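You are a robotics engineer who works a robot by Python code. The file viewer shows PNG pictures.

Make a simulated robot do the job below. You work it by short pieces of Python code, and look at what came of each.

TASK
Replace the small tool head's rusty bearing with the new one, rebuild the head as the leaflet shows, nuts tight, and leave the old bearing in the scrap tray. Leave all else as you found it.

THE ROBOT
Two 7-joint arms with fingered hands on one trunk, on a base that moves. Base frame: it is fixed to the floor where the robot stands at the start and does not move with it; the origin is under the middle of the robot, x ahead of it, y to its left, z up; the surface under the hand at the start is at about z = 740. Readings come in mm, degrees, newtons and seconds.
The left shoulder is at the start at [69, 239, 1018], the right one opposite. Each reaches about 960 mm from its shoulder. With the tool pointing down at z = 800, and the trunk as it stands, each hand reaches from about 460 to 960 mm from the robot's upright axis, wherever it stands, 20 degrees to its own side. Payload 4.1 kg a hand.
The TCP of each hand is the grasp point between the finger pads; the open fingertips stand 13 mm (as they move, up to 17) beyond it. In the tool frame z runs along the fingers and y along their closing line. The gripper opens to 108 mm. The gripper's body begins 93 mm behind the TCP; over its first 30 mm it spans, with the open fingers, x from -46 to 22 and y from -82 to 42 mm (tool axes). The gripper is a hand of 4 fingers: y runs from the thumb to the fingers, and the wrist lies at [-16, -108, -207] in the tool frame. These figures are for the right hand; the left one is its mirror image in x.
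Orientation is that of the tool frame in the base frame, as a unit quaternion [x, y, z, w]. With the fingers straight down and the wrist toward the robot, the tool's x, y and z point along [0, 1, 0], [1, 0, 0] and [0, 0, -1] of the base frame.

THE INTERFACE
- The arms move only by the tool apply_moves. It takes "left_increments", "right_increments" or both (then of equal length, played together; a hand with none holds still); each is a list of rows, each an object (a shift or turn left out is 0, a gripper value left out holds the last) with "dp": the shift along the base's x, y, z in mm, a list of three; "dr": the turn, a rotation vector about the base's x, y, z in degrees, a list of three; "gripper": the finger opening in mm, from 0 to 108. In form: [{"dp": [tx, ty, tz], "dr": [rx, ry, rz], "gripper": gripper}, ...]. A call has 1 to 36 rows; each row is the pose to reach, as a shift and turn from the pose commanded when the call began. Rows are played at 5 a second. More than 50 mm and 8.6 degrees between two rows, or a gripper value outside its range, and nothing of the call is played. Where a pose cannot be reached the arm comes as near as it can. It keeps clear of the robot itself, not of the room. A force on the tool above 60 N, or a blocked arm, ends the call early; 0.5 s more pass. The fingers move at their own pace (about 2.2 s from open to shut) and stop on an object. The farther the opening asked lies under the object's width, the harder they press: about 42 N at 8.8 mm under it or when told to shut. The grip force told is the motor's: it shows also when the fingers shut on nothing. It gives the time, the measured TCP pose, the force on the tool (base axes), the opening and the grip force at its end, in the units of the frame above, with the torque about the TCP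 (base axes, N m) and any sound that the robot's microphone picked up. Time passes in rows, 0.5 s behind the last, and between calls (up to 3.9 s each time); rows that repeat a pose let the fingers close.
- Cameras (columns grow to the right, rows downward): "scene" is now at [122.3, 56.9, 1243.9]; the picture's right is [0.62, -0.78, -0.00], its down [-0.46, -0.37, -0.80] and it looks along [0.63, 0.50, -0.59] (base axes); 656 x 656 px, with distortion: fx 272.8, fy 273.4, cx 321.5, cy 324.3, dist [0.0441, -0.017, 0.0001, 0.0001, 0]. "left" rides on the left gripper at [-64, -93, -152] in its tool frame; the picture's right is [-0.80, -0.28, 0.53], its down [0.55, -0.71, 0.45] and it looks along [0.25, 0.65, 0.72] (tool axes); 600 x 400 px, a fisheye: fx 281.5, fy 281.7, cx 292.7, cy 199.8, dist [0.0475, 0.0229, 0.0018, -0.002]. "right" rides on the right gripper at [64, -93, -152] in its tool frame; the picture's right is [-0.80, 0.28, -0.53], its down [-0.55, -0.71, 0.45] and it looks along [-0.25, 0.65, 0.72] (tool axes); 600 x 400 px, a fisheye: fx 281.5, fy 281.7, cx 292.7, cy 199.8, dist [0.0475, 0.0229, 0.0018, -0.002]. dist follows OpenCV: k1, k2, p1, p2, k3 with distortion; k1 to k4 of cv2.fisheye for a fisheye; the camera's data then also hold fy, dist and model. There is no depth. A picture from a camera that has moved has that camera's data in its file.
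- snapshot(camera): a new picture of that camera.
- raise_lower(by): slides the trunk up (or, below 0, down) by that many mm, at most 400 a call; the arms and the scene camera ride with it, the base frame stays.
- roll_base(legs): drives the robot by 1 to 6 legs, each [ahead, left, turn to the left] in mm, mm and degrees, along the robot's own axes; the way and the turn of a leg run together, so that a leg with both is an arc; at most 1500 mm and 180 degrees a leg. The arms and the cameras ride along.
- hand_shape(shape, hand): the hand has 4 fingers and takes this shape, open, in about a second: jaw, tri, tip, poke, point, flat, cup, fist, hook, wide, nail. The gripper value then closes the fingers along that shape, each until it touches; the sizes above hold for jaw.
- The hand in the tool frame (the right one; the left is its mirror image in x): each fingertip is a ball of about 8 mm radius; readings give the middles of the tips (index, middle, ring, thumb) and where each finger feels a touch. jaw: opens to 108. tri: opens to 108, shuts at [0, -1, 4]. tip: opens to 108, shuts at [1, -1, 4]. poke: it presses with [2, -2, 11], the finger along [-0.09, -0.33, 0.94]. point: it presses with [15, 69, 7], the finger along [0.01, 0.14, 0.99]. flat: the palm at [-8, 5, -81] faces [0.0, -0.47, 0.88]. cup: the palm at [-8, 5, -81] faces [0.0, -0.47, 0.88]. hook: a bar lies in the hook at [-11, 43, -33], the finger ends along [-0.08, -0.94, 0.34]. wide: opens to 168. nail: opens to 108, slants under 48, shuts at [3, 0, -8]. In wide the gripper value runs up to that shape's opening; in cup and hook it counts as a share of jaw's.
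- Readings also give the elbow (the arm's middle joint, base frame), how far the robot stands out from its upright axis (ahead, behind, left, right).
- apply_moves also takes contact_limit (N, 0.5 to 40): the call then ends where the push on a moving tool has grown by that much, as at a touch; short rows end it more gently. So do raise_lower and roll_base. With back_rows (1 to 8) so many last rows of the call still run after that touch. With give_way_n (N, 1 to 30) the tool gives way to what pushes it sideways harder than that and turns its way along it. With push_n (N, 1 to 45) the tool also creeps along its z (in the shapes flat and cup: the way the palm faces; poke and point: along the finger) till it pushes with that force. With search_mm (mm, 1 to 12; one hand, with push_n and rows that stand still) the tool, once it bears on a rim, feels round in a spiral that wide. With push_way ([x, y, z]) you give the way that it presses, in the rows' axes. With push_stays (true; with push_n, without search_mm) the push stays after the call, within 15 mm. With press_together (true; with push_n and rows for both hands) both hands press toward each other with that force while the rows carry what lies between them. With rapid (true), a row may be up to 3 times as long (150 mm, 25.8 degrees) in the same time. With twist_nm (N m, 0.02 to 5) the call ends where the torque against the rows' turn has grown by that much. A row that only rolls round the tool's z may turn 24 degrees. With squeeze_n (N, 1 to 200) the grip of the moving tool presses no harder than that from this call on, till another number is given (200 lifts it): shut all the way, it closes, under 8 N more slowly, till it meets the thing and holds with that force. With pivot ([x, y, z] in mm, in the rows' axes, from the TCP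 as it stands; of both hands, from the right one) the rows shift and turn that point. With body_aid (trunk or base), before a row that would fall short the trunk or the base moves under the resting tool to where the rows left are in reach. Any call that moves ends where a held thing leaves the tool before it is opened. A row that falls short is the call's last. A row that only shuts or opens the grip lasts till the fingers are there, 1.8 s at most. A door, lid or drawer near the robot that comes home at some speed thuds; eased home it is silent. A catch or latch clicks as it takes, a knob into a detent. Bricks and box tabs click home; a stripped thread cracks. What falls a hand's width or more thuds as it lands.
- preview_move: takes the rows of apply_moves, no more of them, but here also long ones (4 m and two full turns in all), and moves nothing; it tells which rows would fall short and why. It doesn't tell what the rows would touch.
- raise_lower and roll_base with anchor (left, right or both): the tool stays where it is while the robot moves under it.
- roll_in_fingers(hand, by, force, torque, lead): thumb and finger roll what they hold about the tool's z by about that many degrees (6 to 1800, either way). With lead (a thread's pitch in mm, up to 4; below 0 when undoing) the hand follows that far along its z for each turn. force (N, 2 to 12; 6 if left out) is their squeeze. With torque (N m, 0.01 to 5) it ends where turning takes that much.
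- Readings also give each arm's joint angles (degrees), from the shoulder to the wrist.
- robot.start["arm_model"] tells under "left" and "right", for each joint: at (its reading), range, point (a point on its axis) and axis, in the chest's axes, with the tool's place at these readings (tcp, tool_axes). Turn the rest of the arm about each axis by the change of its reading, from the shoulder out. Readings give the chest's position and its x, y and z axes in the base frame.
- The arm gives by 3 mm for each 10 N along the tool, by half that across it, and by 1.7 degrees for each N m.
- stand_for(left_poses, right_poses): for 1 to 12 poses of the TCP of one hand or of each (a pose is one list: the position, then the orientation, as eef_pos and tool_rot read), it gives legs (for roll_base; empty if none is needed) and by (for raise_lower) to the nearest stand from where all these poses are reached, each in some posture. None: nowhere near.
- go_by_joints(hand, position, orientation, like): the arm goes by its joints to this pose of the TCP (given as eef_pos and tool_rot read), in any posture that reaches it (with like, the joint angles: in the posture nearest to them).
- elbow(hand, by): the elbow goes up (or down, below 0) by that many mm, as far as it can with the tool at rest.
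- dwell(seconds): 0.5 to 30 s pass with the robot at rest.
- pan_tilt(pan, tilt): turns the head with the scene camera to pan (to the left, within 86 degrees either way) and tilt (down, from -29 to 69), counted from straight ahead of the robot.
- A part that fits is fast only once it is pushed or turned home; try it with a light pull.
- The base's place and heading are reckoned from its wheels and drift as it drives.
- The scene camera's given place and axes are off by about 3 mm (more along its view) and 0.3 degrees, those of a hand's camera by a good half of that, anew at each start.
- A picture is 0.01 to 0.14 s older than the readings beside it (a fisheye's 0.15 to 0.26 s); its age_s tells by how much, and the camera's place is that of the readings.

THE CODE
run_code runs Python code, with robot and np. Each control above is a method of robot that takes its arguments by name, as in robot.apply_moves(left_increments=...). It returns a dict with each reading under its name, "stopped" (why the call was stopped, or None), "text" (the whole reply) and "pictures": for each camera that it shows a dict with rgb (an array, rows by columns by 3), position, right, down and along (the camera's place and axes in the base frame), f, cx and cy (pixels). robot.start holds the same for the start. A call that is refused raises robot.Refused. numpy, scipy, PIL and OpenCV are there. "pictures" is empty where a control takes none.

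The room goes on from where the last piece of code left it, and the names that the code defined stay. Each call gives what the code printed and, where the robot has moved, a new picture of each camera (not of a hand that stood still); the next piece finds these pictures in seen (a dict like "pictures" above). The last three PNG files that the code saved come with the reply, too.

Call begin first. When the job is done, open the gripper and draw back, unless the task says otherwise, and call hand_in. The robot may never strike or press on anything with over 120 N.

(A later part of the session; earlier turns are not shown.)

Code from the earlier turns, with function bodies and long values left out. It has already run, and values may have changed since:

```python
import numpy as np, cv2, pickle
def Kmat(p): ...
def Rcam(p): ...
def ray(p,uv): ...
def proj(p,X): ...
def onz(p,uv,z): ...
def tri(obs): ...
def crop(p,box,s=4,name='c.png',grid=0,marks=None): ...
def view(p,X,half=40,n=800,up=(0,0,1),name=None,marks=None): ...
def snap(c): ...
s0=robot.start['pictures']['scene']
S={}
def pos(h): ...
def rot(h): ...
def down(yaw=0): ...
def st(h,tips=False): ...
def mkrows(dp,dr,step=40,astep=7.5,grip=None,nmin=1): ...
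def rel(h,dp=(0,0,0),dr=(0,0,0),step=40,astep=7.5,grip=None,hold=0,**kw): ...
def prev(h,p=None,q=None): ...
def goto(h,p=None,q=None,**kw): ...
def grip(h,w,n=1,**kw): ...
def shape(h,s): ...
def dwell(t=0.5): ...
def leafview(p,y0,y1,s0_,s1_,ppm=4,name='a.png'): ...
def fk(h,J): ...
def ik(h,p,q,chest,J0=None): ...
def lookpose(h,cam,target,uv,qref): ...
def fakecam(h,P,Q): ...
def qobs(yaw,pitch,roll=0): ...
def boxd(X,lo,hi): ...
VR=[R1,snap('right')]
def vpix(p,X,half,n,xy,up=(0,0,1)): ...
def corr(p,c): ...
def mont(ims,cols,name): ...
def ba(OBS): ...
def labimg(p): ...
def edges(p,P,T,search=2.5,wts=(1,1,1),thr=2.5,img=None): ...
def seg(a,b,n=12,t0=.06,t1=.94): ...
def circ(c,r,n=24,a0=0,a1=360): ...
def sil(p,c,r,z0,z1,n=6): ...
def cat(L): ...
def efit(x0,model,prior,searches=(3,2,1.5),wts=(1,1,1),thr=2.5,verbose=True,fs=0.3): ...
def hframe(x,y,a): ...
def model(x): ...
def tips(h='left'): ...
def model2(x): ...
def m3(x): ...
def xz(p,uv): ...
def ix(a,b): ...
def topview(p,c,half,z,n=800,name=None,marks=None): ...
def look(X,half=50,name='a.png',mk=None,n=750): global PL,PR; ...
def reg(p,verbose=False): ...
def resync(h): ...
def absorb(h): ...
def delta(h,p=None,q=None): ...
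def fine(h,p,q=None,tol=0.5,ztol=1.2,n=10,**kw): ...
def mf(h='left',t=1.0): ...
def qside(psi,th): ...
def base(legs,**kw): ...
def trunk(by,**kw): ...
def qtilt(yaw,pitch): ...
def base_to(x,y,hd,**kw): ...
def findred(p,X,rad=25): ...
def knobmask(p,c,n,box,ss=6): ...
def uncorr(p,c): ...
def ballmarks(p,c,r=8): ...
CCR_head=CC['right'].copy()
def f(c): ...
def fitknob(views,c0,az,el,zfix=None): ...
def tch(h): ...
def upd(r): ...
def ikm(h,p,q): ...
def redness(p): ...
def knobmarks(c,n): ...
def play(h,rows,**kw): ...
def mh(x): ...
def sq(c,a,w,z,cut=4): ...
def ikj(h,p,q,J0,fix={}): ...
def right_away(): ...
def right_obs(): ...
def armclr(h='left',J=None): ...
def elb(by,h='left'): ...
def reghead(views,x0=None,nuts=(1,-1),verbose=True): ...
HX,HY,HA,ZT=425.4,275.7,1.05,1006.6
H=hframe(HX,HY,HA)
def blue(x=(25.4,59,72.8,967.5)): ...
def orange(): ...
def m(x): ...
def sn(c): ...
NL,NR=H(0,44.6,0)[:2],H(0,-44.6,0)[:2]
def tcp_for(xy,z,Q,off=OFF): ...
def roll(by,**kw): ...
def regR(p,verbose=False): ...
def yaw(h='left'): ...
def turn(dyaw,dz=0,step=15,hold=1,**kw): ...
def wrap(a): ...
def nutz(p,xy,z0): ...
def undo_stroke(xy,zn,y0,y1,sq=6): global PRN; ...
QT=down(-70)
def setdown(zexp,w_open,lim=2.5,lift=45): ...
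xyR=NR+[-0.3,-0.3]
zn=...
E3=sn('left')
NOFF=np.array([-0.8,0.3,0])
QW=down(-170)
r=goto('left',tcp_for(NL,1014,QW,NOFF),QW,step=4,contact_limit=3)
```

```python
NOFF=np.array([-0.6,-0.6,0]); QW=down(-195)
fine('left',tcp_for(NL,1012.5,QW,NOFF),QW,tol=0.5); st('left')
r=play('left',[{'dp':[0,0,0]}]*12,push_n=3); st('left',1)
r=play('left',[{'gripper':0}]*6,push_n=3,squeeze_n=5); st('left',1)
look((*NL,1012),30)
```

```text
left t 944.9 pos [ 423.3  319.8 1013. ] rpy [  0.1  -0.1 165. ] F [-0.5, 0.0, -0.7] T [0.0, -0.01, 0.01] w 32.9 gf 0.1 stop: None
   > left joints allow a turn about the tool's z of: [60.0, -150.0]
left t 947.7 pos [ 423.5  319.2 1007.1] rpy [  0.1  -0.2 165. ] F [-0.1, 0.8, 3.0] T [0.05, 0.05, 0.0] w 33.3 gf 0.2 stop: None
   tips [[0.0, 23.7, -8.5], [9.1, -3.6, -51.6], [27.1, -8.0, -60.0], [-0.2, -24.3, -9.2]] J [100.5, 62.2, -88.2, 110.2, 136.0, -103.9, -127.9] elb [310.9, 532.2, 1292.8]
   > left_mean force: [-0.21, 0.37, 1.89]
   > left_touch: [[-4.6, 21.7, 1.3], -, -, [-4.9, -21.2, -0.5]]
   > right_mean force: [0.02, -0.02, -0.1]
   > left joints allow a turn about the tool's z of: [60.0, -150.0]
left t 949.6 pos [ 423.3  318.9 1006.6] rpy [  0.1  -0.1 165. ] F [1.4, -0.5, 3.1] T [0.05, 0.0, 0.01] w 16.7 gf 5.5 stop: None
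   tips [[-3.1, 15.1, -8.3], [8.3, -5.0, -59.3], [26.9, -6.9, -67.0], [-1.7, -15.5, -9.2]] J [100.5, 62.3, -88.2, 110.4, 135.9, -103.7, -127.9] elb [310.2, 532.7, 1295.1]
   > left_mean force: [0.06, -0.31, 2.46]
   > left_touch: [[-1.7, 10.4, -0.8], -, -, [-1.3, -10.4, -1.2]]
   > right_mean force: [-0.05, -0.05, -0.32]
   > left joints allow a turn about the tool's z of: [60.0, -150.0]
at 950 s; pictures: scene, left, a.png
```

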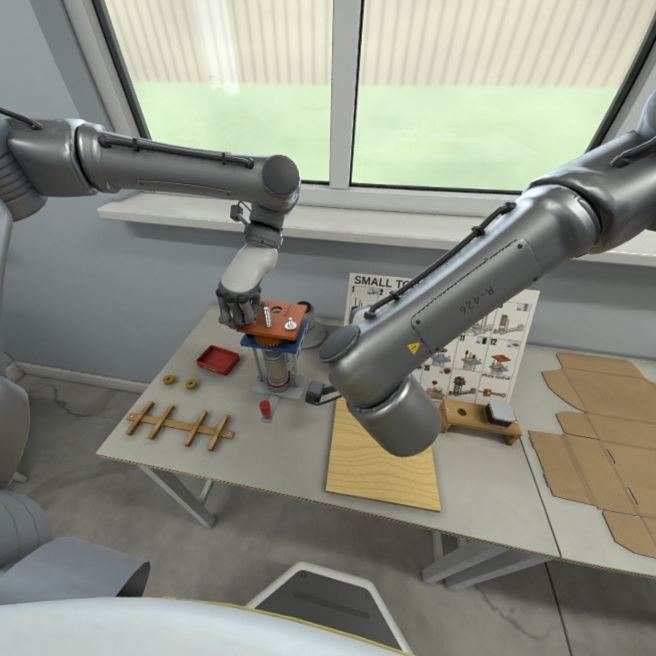

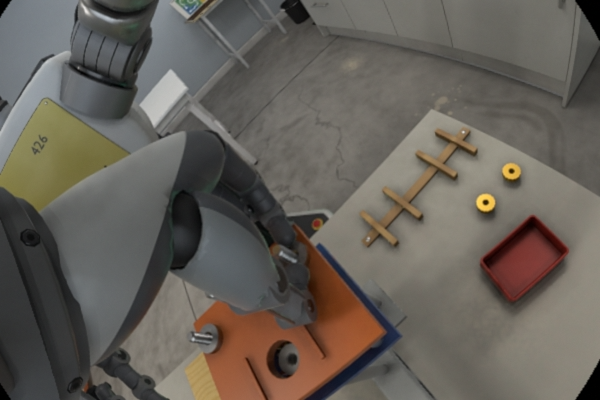

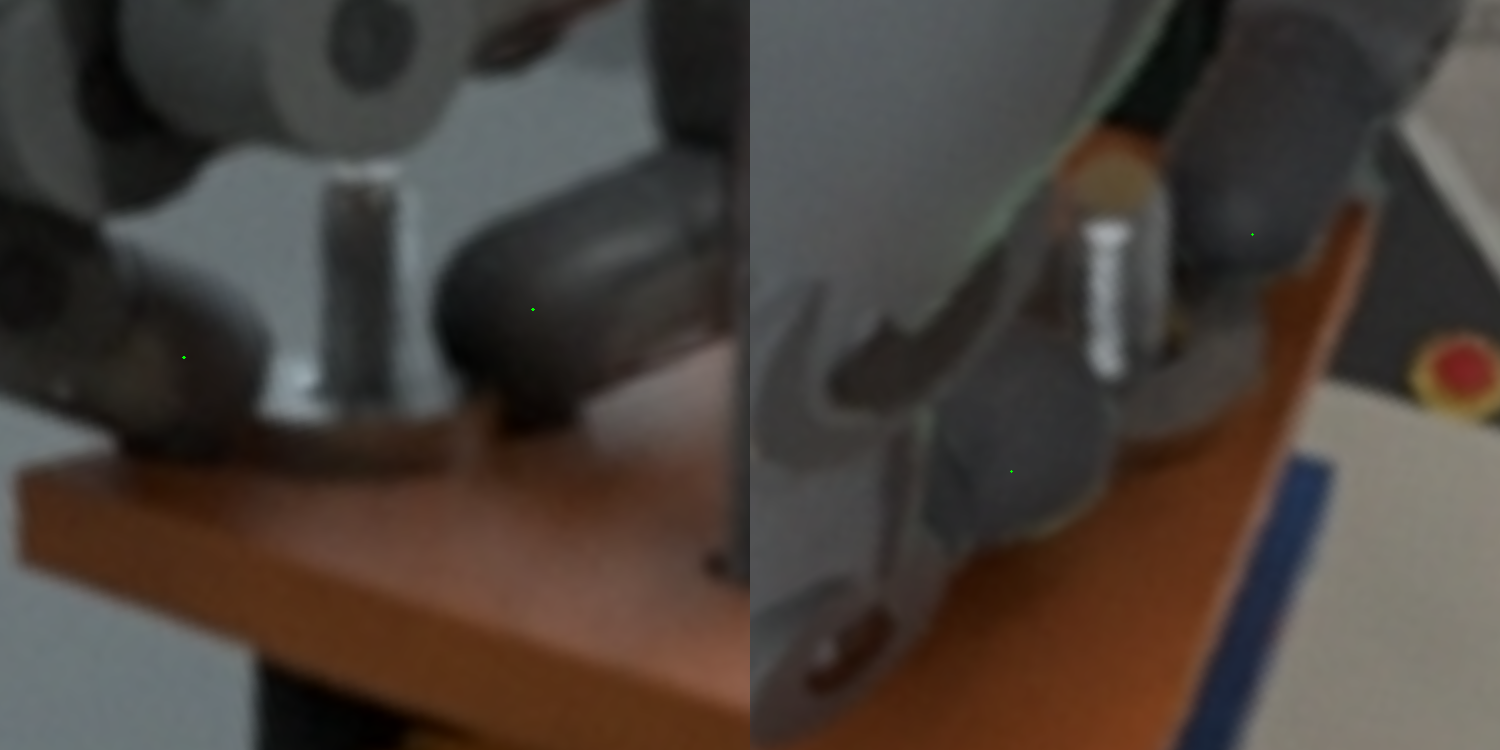

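```python
r=rel('left',(0,0,9),step=4.5,hold=2,free=False); st('left'); a=sn('right')
if tch('left'):
    r=rel('left',(0,0,24),step=6,hold=2,free=False); st('left')
b=sn('right'); c=sn('left')
mont([view(a,(*NL,1020),30,600),view(b,(*NL,1035),30,600),view(c,(*NL,1042),30,600)],3,'a.png')
```

```text
left t 950.5 pos [ 422.6  321.1 1015.2] rpy [  0.1  -0.1 165. ] F [0.7, -2.0, -0.1] T [0.01, -0.02, -0.03] w 15.2 gf 5.6 stop: None
   > left_mean force: [1.25, -1.87, -0.4]
   > left_touch: [[-0.9, 11.6, -1.5], -, -, [-1.4, -11.1, -1.6]]
   > right_mean force: [0.07, 0.15, 0.15]
   > left joints allow a turn about the tool's z of: [60.0, -150.0]
left t 951.8 pos [ 423.9  319.8 1037.9] rpy [  0.1  -0.1 165.1] F [0.0, 0.1, 0.5] T [0.0, -0.01, 0.02] w 13.8 gf 3.3 stop: None
   > left_mean force: [0.31, -0.1, 0.14]
   > left_touch: [[-0.3, 11.7, -0.8], -, -, [-0.9, -10.1, -0.8]]
   > right_mean force: [0.07, 0.25, -0.46]
   > left joints allow a turn about the tool's z of: [60.0, -160.0]
at 952 s; pictures: scene, left, a.png
```

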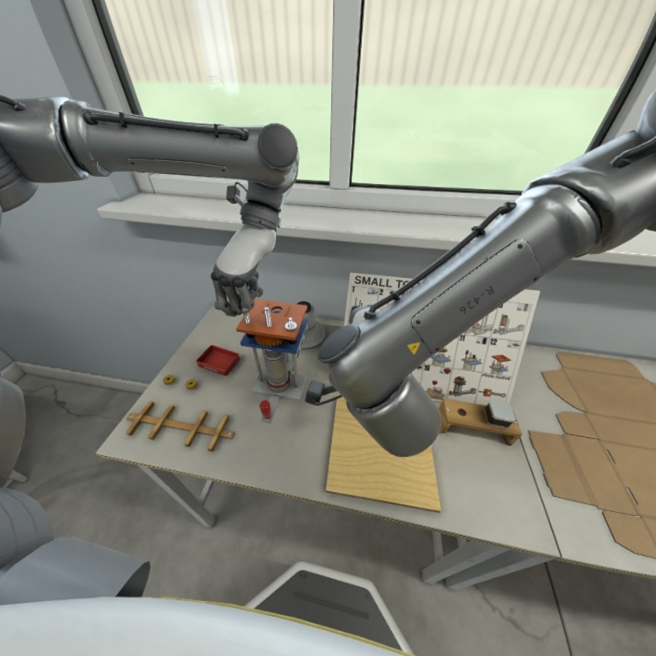

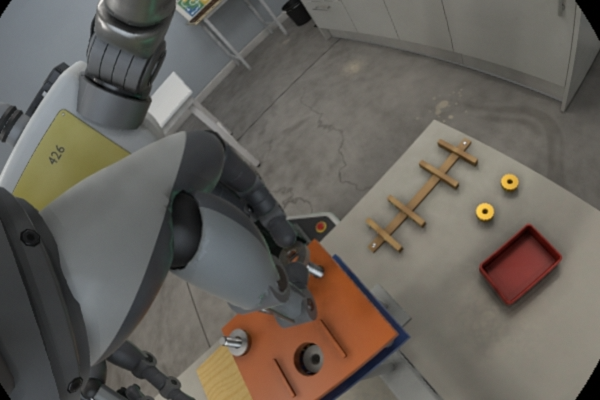

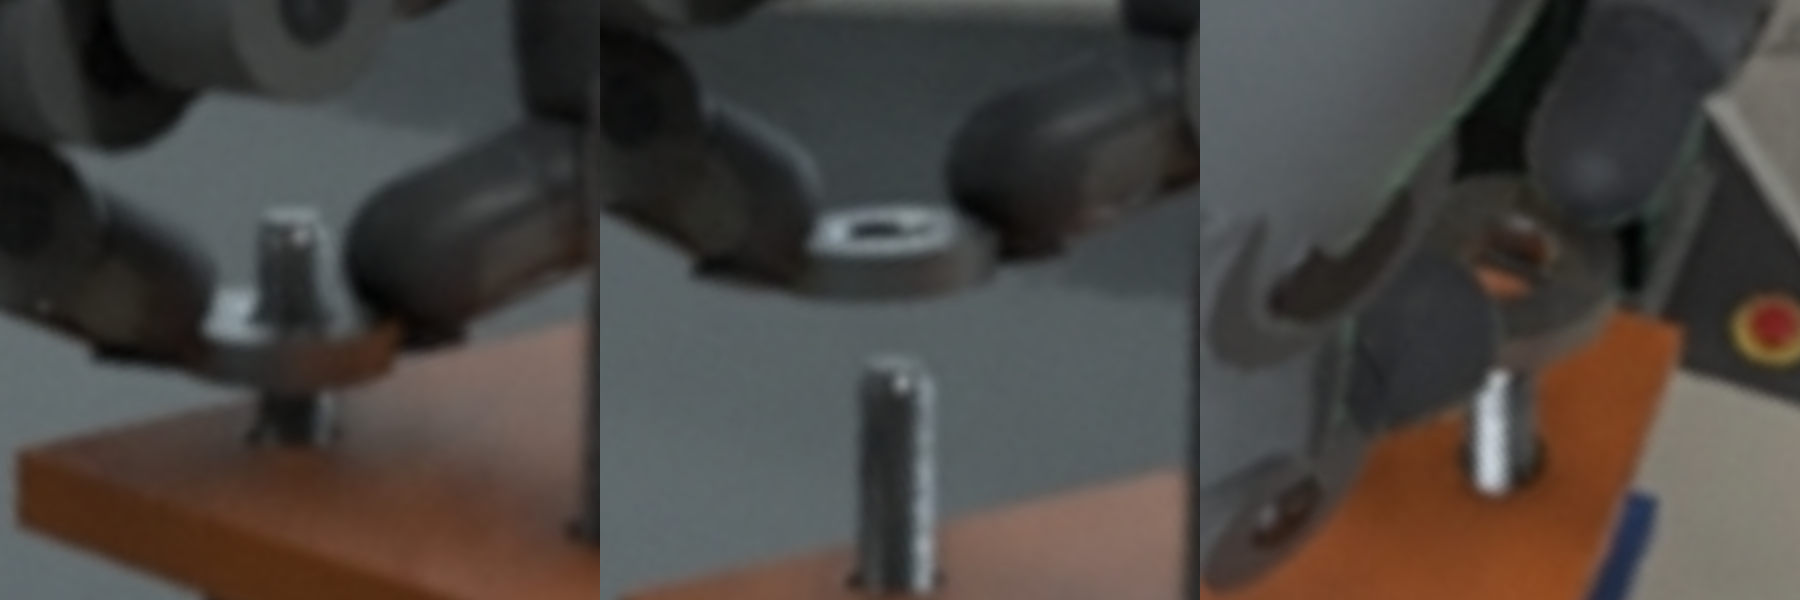

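```python
s=seen['scene']; pR=corr(VR[1],CCR_head)
mont([crop(s,(85,190,145,240),10,None,grid=10),crop(pR,(20,0,80,50),10,None,grid=10),crop(s0,(235,170,295,220),10,None,grid=10)],3,'a.png')
print(tch('left'),S['left_gripper_width'])
```

```text
[[-0.3, 11.7, -0.8], [-0.9, -10.1, -0.8]] 13.8
at 952 s; pictures: a.png
```

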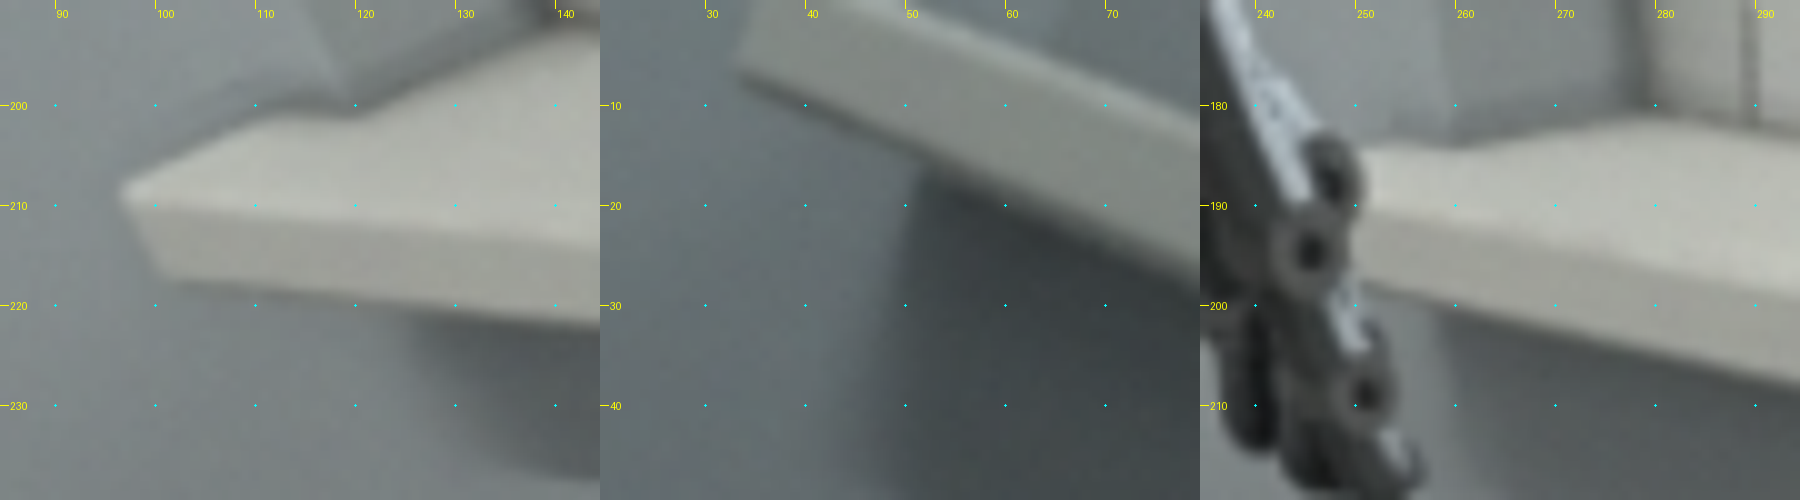

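```python
pR2=dict(pR); pR2['position']=pR['position']+[6,19.5,0]
print('sill corner',tri([(s,(100.5,217.3)),(pR2,(33,7))]))
rel('left',(0,0,25),step=8)
goto('left',(440,400,1070),down(-140),step=25); goto('left',(520,480,950),down(-80),step=25); st('left')
r=goto('left',(600,560,780),QT,step=25,hold=2); st('left',1)
```

```text
sill corner (array([ 720.7,  882.6, 1048. ]), [array([ 1. , -0.7]), array([-1.4,  0.1])])
left t 957.3 pos [521.1 480.5 949.1] rpy [ -0.1   0.1 -79.8] F [0.4, -0.5, -0.8] T [0.05, -0.02, -0.01] w 12.6 gf 3.0 stop: None
   > left_touch: [[-1.3, 12.2, -0.2], -, -, [-0.2, -10.6, -0.9]]
   > left joints allow a turn about the tool's z of: [140.0, -40.0]
left t 960.0 pos [599.7 560.5 778. ] rpy [ -0.3   0.1 -70.1] F [-0.2, -0.3, 0.7] T [-0.04, 0.0, 0.0] w 13.1 gf 3.3 stop: None
   tips [[-1.5, 14.8, -7.9], [8.6, -2.8, -57.9], [27.3, -5.5, -66.7], [-0.6, -14.4, -8.0]] J [67.1, 66.2, -85.4, 58.1, 141.7, -59.6, -84.3] elb [273.6, 603.7, 1139.7]
   > left_mean force: [0.22, 0.46, -0.5]
   > left_touch: [[-0.2, 12.1, 0.2], -, -, [-0.9, -10.3, -0.5]]
   > right_mean force: [0.1, 0.03, -0.07]
   > left joints allow a turn about the tool's z of: [30.0, -50.0]
at 960 s; pictures: scene, left
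```

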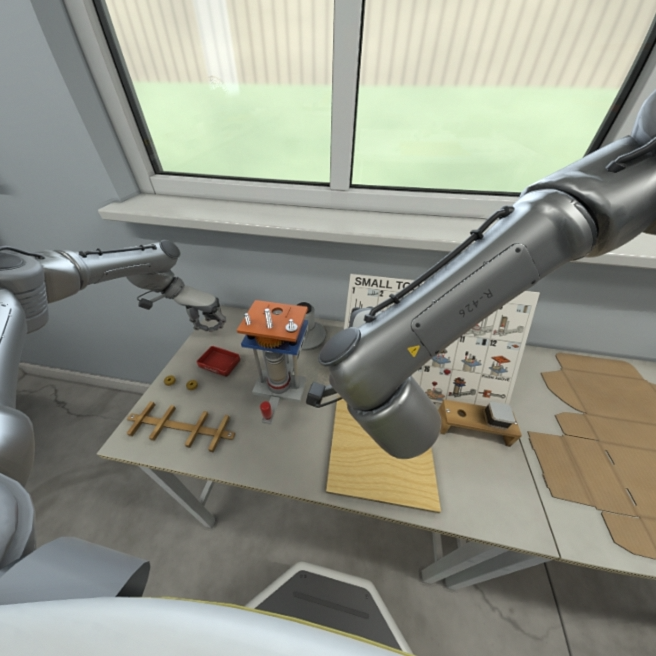

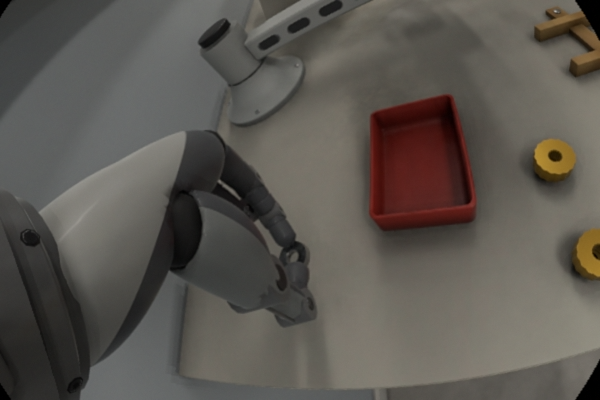

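```python
WAS1=setdown(741.5,32,lift=40)
F1=sn('left')
goto('left',(520,480,950),down(-80),step=30); goto('left',(440,380,1080),down(-130),step=30)
QW=down(-190); NOFF=np.array([-1.2,0,0])
goto('left',tcp_for(NR,1070,QW,NOFF),QW,step=20)
r=goto('left',tcp_for(NR,1014,QW,NOFF),QW,step=4,contact_limit=3); fine('left',tcp_for(NR,1012.5,QW,NOFF),QW,tol=0.5); dwell(0.5); st('left',1)
look((*NR,1012),40); topview(F1,(600,560),30,744,500,'b.png')
```

```text
left t 964.7 pos [600.4 561.7 741.2] rpy [ -0.3   0.1 -70.1] F [0.2, 0.2, 0.9] T [-0.01, -0.03, -0.03] w 14.0 gf 2.8 stop: None
   > left_mean force: [0.04, -0.28, 0.7]
   > left_touch: [[-1.5, 11.4, -1.0], -, -, [-1.3, -9.3, -0.5]]
   > right_mean force: [-0.01, 0.13, -0.08]
left t 984.4 pos [ 426.6  229.5 1011.6] rpy [ -0.1  -0.1 170.2] F [0.6, -0.2, -0.3] T [-0.01, -0.03, -0.02] w 33.0 gf 0.0 stop: None
   tips [[-0.8, 23.4, -7.6], [9.0, -4.2, -50.6], [27.4, -7.2, -60.5], [-0.1, -25.1, -8.4]] J [92.4, 51.6, -72.2, 106.0, 136.6, -106.4, -110.4] elb [353.3, 489.5, 1244.8]
   > left_mean force: [-0.44, 0.11, 0.19]
   > right_mean force: [-0.06, 0.29, 0.03]
at 984 s; pictures: scene, left, a.png, b.png
```

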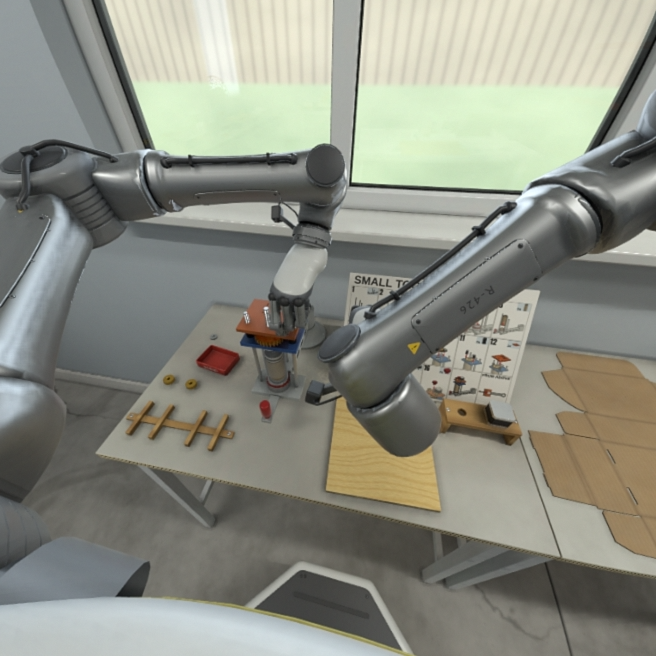

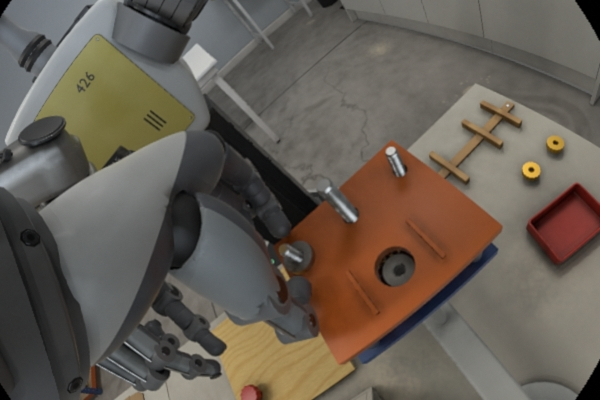

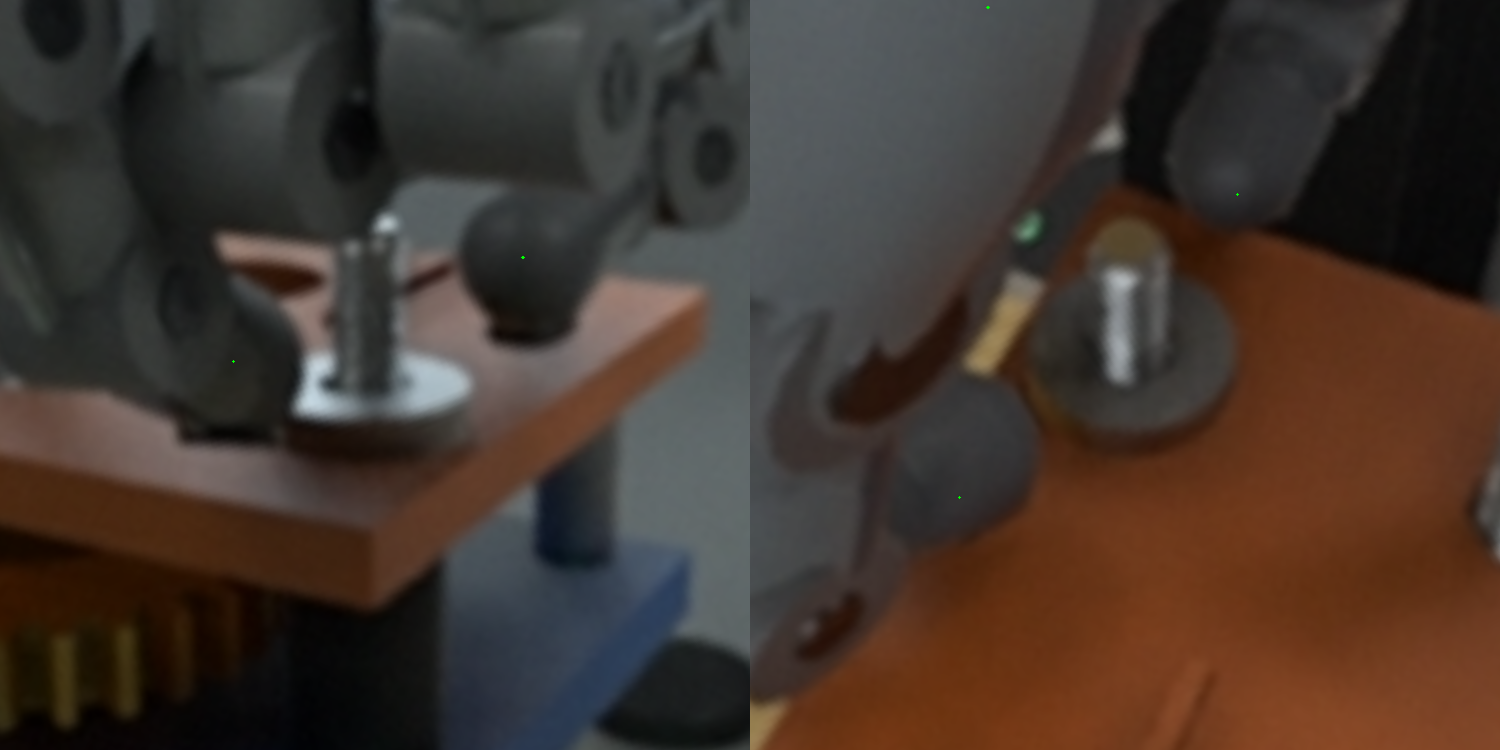

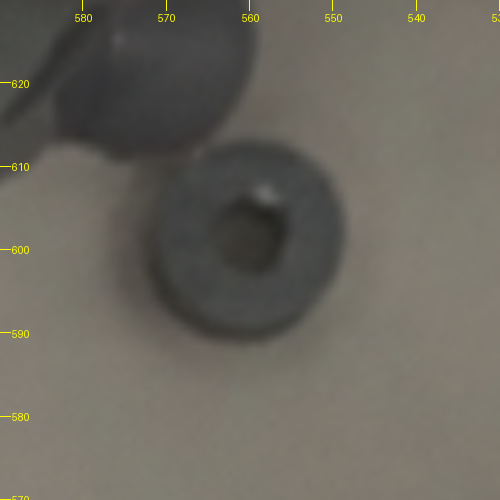

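```python
r=play('left',[{'dp':[0,0,0]}]*12,push_n=3); st('left')
r=play('left',[{'gripper':0}]*6,push_n=3,squeeze_n=5); st('left')
r=rel('left',(0,0,9),step=4.5,hold=2,free=False); st('left')
assert len(tch('left'))==2
r=rel('left',(0,0,24),step=6,hold=2,free=False); st('left'); b=sn('right')
view(b,(*NR,1035),30,500,name='a.png')
assert len(tch('left'))==2
rel('left',(0,0,30),step=10)
goto('left',(440,400,1080),down(-140),step=25); goto('left',(540,480,950),down(-80),step=25)
r=goto('left',(615,480,780),QT,step=25,hold=2); st('left',1)
assert len(tch('left'))==2 and not r['stopped']
WAS2=setdown(741.5,32,lift=40)
F2=sn('left'); topview(F2,(610,520),70,744,700,'b.png')
```

```text
left t 987.2 pos [ 425.7  229.9 1007.8] rpy [ -0.1  -0.2 170.2] F [-0.2, 0.3, 2.4] T [0.05, 0.07, 0.03] w 32.2 gf 0.1 stop: None
   > left_mean force: [-0.18, -0.28, 2.01]
   > left_touch: [[-5.4, 20.6, 1.7], -, -, -]
   > right_mean force: [-0.08, -0.32, -0.02]
   > left joints allow a turn about the tool's z of: [80.0, -140.0]
left t 989.4 pos [ 426.   230.1 1008.2] rpy [ -0.1  -0.1 170.2] F [-0.1, -0.4, 4.3] T [0.01, 0.02, 0.04] w 17.9 gf 5.3 stop: None
   > left_mean force: [-0.04, -0.42, 2.91]
   > left_touch: [[-3.3, 10.7, -4.6], -, -, [-1.2, -11.1, -3.9]]
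   > right_mean force: [-0.07, 0.16, 0.05]
   > left joints allow a turn about the tool's z of: [80.0, -140.0]
left t 990.7 pos [ 426.9  230.2 1015. ] rpy [ -0.1  -0.1 170.2] F [0.5, 0.4, -0.2] T [0.03, 0.0, 0.02] w 14.2 gf 3.1 stop: None
   > left_mean force: [-0.36, -0.38, 0.08]
   > left_touch: [[-3.4, 11.0, -0.7], -, -, [-1.0, -9.8, -0.7]]
   > right_mean force: [0.07, -0.13, 0.09]
   > left joints allow a turn about the tool's z of: [80.0, -140.0]
left t 992.6 pos [ 425.6  230.1 1038.9] rpy [ -0.1  -0.1 170.2] F [0.5, 1.3, 0.4] T [-0.02, 0.02, 0.01] w 13.9 gf 2.9 stop: None
   > left_mean force: [-0.08, -0.35, -0.24]
   > left_touch: [[-2.3, 10.6, -0.3], -, -, [-0.5, -9.6, -1.3]]
   > right_mean force: [-0.11, -0.07, -0.13]
   > left joints allow a turn about the tool's z of: [70.0, -140.0]
left t 1001.0 pos [616.  482.6 778.2] rpy [  0.2  -0.  -70.4] F [0.3, -0.1, -0.1] T [-0.01, -0.01, -0.02] w 10.6 gf 3.2 stop: None
   tips [[-3.4, 14.1, -7.3], [9.5, -2.6, -59.0], [27.0, -6.2, -67.2], [-1.0, -15.7, -7.9]] J [68.5, 65.3, -84.6, 69.9, 134.8, -51.1, -72.7] elb [279.1, 596.2, 1139.4]
   > left_mean force: [0.07, 0.08, -0.05]
   > left_touch: [[-1.3, 9.9, 0.8], -, -, [-1.2, -10.1, -0.3]]
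   > right_mean force: [-0.28, -0.19, -0.06]
   > left joints allow a turn about the tool's z of: [50.0, -30.0]
left t 1005.0 pos [615.9 481.5 743.5] rpy [  0.1  -0.  -70.4] F [0.3, -0.2, 0.5] T [-0.04, -0.03, -0.01] w 11.0 gf 2.9 stop: None
   > left_mean force: [-0.17, 0.18, 0.68]
   > left_touch: [[-2.1, 10.5, 0.6], -, -, [-0.3, -10.8, 0.1]]
   > right_mean force: [0.29, 0.11, -0.18]
at 1008 s; pictures: scene, left, a.png, b.png
```

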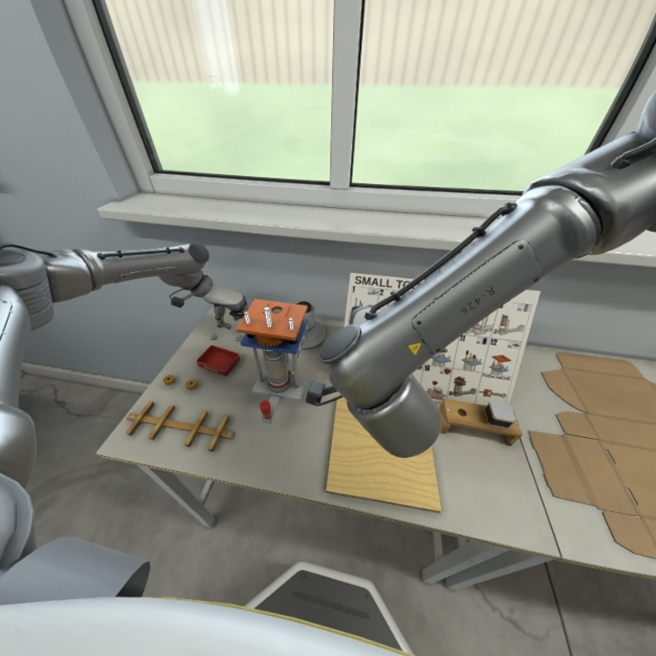

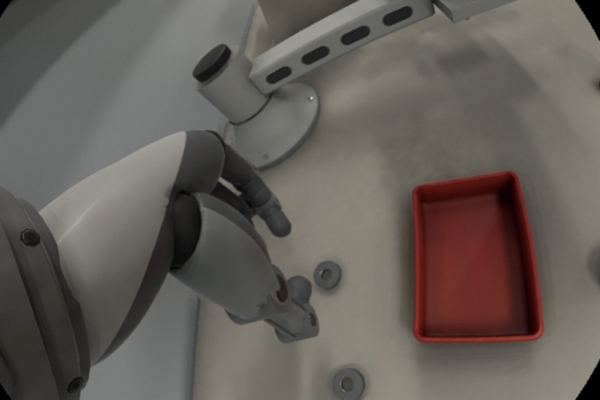

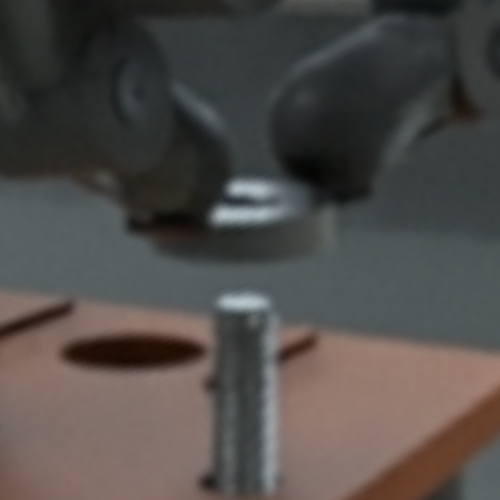

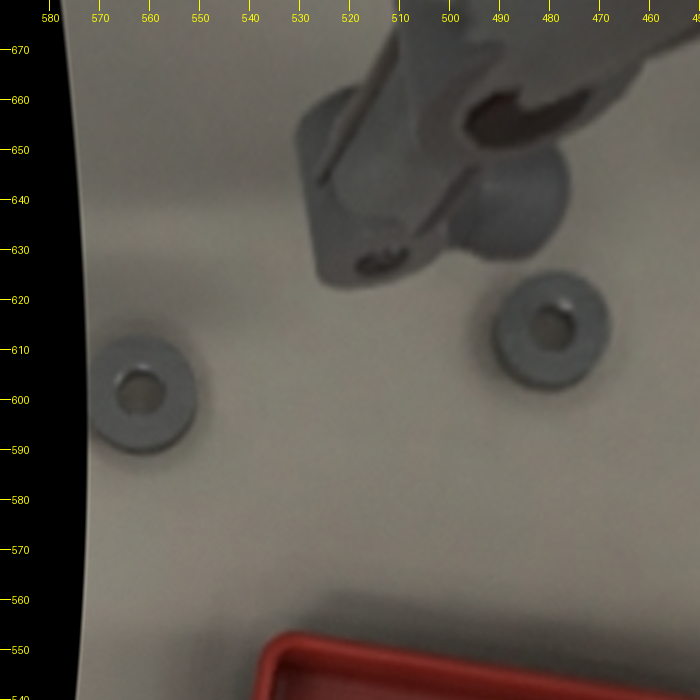

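```python
goto('left',(520,480,900),down(-80),step=30); shape('left','jaw')
goto('left',(380,440,850),down(-90),step=25,hold=2); dwell(0.5); G1=sn('left'); st('left',1)
goto('left',(380,440,850),down(-150),step=25,hold=2); dwell(0.5); G2=sn('left'); st('left',1)
mont([topview(p,(320,470),100,760,600) for p in (G1,G2,E3)],3,'a.png')
```

```text
left t 1013.5 pos [379.5 440.4 851.8] rpy [ -0.1   0.1 -89.7] F [-0.4, 0.9, 0.1] T [-0.03, 0.04, 0.02] w 104.6 gf 0.1 stop: None
   tips [[-7.2, 62.0, 4.8], [8.4, 62.5, 3.5], [27.9, 61.9, 0.0], [6.8, -61.5, 1.7]] J [68.5, 94.8, -86.1, 122.8, 127.2, -45.7, -69.1] elb [127.4, 677.1, 1228.8]
   > left_mean force: [0.06, 0.13, -0.12]
   > right_mean force: [0.16, 0.15, 0.32]
left t 1016.4 pos [379.6 440.9 850.4] rpy [  -0.3    0.1 -149.6] F [0.3, 0.0, 0.0] T [0.02, -0.05, -0.03] w 104.6 gf 0.0 stop: None
   tips [[-7.2, 62.0, 4.8], [8.4, 62.5, 3.5], [27.9, 61.9, 0.0], [6.8, -61.5, 1.7]] J [73.6, 80.4, -84.9, 113.1, 127.2, -82.0, -110.6] elb [212.5, 643.8, 1202.4]
   > left_mean force: [-0.21, -0.2, -0.09]
   > right_mean force: [-0.2, 0.25, 0.12]
at 1016 s; pictures: scene, left, a.png
```

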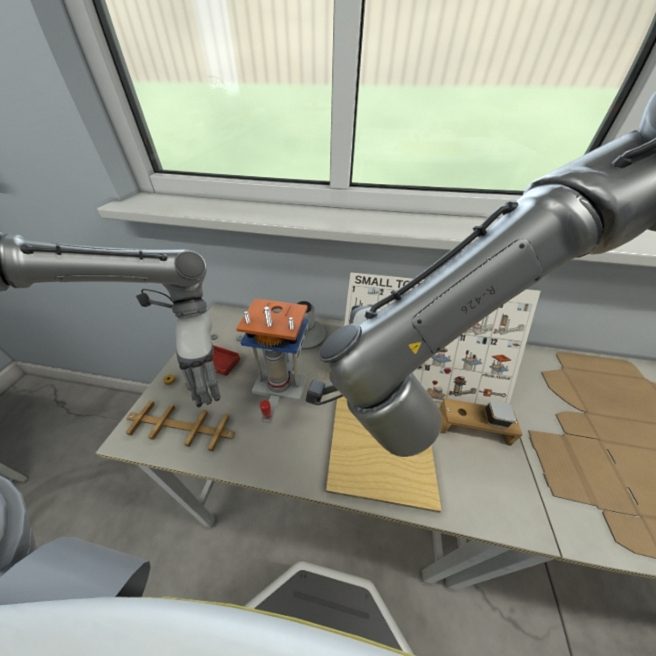

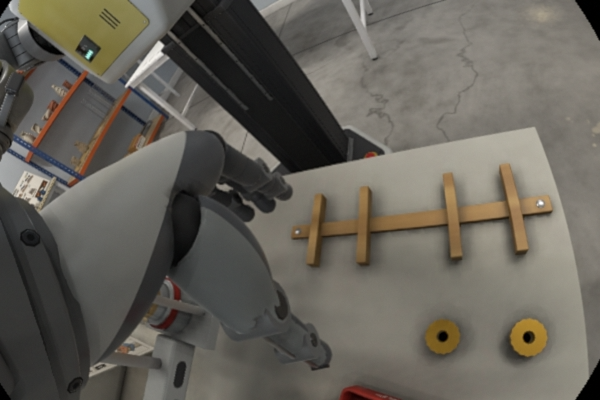

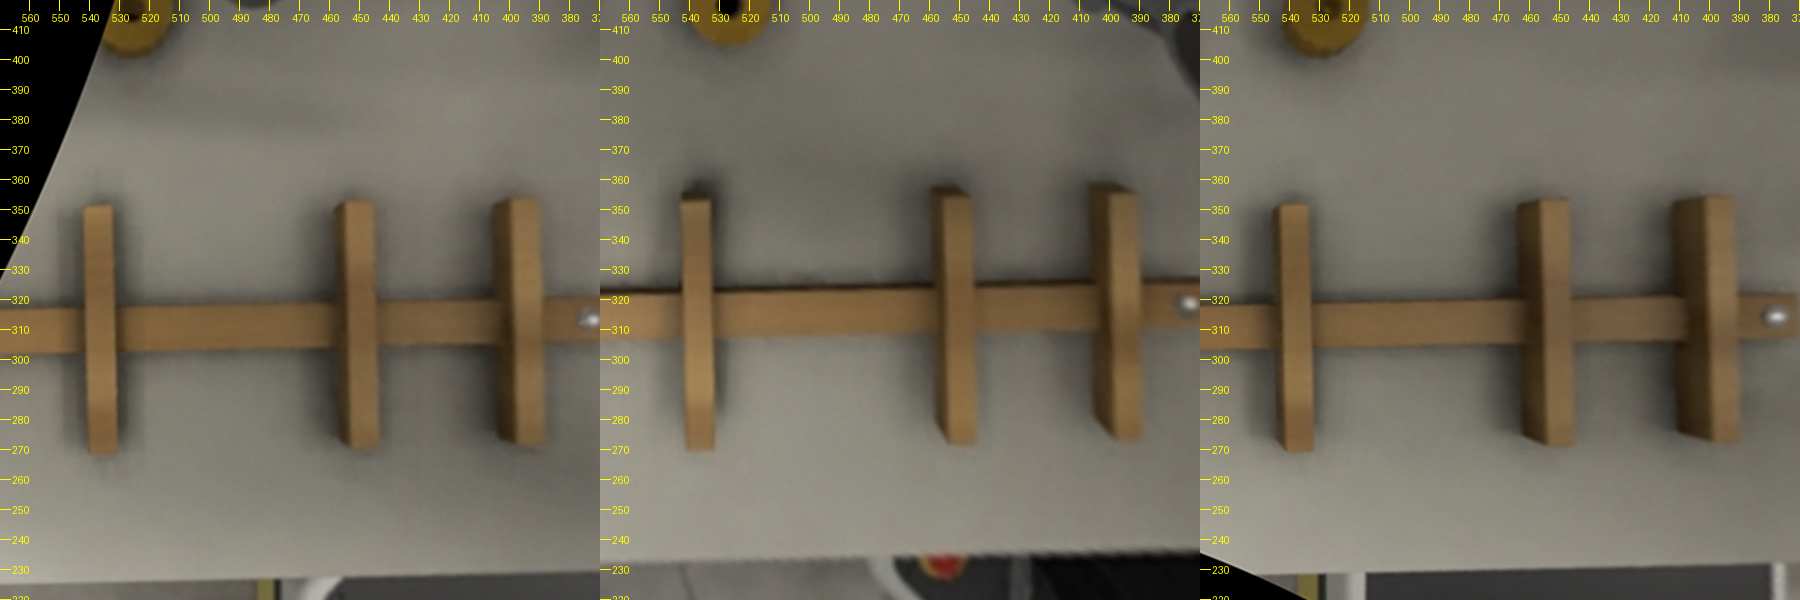

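```python
goto('left',(400,440,1000),down(-150),step=30); goto('left',(440,380,1100),down(-170),step=30,grip=108)
QP=down(-180+HA); PC=H(23.7,0,1002.6); POFF=np.array([8,0.3,2.6])
PG=PC-QP.apply(POFF); print(PG)
goto('left',PG+[0,0,60],QP,step=20); 
r=goto('left',PG+[0,0,18],QP,step=6,contact_limit=3); dwell(0.5); st('left',1)
look(PC,75,mk=np.r_[tips(),tips()-[0,0,18]])
```

```text
[ 449.2  284.1 1005.2]
left t 1024.4 pos [ 448.5  285.1 1021.2] rpy [   0.2    0.1 -178.7] F [-0.1, 0.6, -0.2] T [-0.02, 0.0, 0.0] w 104.6 gf 0.2 stop: None
   tips [[-7.8, 61.2, 3.9], [8.4, 62.5, 3.5], [27.9, 61.9, 0.0], [6.8, -61.5, 1.7]] J [93.0, 58.8, -75.3, 102.2, 137.9, -105.3, -110.8] elb [325.4, 527.3, 1258.9]
   > left_mean force: [-0.16, -0.5, -0.03]
   > right_mean force: [-0.15, -0.09, -0.23]
at 1024 s; pictures: scene, left, a.png
```

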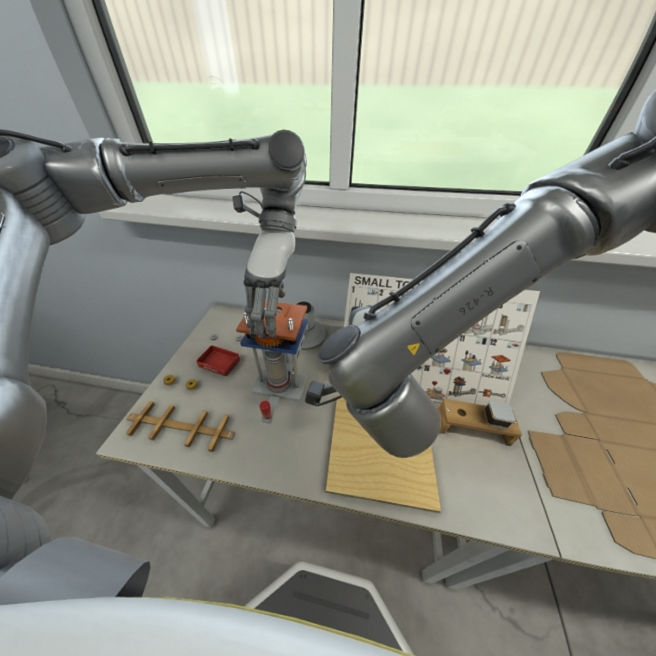

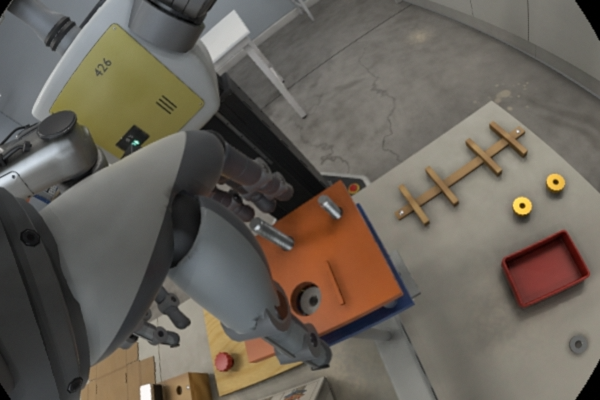

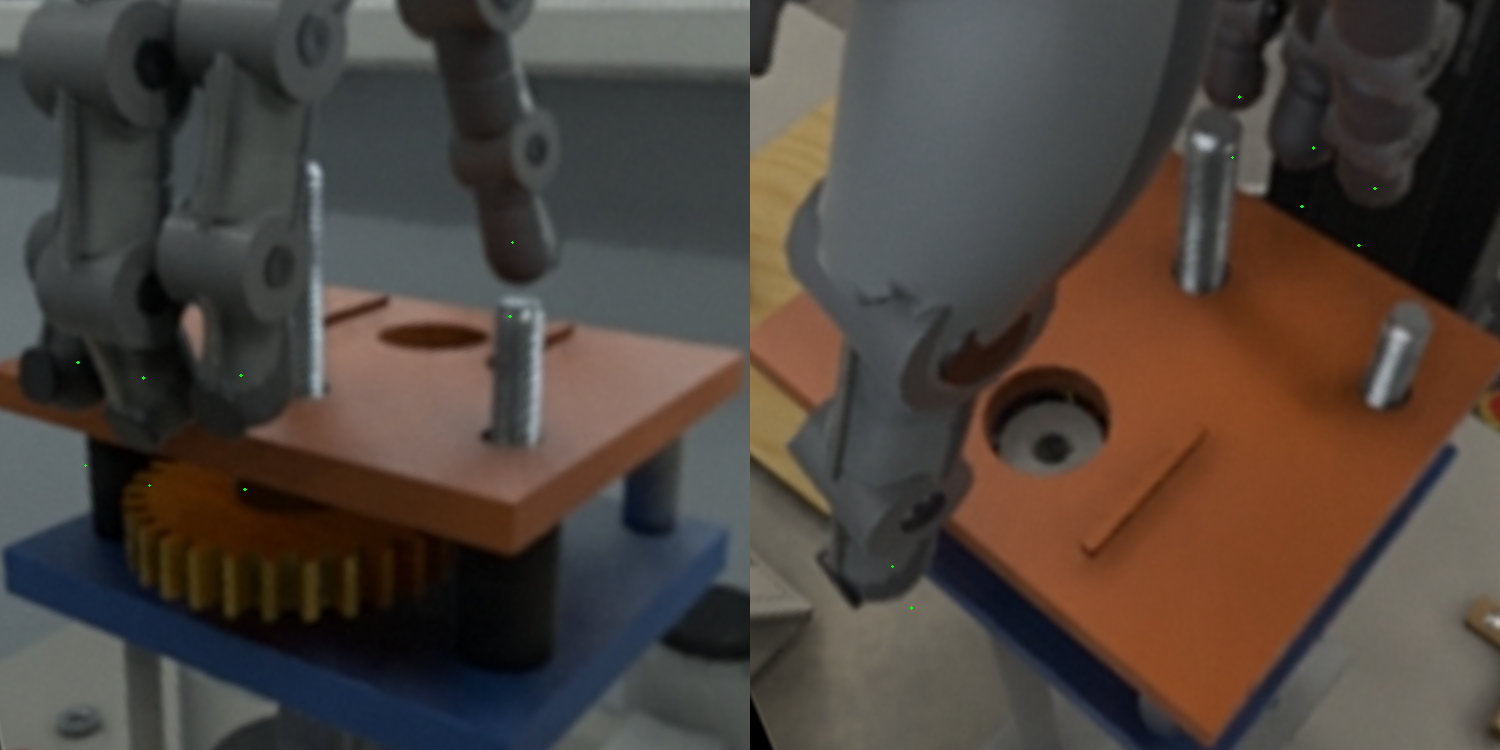

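```python
r=goto('left',PG,QP,step=3,contact_limit=3); assert not r['stopped']
fine('left',PG,QP,tol=0.5,ztol=0.7); st('left')
dwell(0.5); PL_BEFORE=(sn('left'),sn('right'))
grip('left',0,squeeze_n=10); grip('left',0,n=3); st('left',1)
PLATE_G=(pos('left'),rot('left')); PL_GRIP=(sn('left'),sn('right'))
for i in range(3):
    r=rel('left',(0,0,2),hold=2,free=False); print(pos('left'),r['left_mean force'],S['left_wrist_torque'],S['left_gripper_width'],tch('left'))
    if r['left_mean force'][2]<-5: break
look(PC,75)
```

```text
left t 1032.5 pos [ 448.8  284.1 1005.2] rpy [   0.2    0.1 -179.1] F [-0.3, -0.2, -0.3] T [0.0, -0.04, 0.02] w 104.6 gf 0.0 stop: None
   > left joints allow a turn about the tool's z of: [80.0, -150.0]
left t 1035.4 pos [ 449.3  283.6 1003.3] rpy [  -0.2    0.  -179. ] F [-1.0, -0.2, -0.1] T [0.02, -0.07, 0.02] w 93.9 gf 9.6 stop: None
   tips [[-9.4, 53.8, 4.7], [9.1, 53.3, 3.7], [28.0, 54.7, -0.5], [5.9, -53.6, 3.8]] J [91.2, 58.1, -75.3, 102.8, 136.1, -104.6, -110.8] elb [328.0, 524.7, 1250.6]
   > left_mean force: [-0.11, -0.27, 0.06]
   > left_touch: [[-9.1, 48.1, 2.0], [8.6, 48.2, 4.4], [29.3, 47.8, -0.3], [5.4, -48.1, 0.1]]
   > right_mean force: [-0.09, 0.19, -0.07]
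   > left joints allow a turn about the tool's z of: [80.0, -150.0]
[ 449.   283.3 1006.3] [-0.45, 0.22, -1.78] [0.03, -0.02, 0.06] 91.7 [[-8.2, 48.0, 2.4], [8.7, 47.9, 4.2], [28.1, 48.3, 0.6], [6.3, -48.7, -0.3]]
[ 449.2  282.8 1009.6] [-0.52, -0.24, -2.44] [0.02, 0.02, 0.05] 92.0 [[-7.9, 48.7, 3.0], [9.5, 48.2, 4.7], [26.5, 47.8, -1.0], [6.0, -48.6, -0.2]]
[ 449.3  285.1 1009.4] [-0.71, 0.16, -1.87] [-0.02, 0.0, -0.02] 91.6 [[-9.3, 47.6, 3.5], [9.2, 47.7, 3.6], [28.1, 48.4, -0.8], [5.6, -48.4, 0.3]]
at 1039 s; pictures: scene, left, a.png
```

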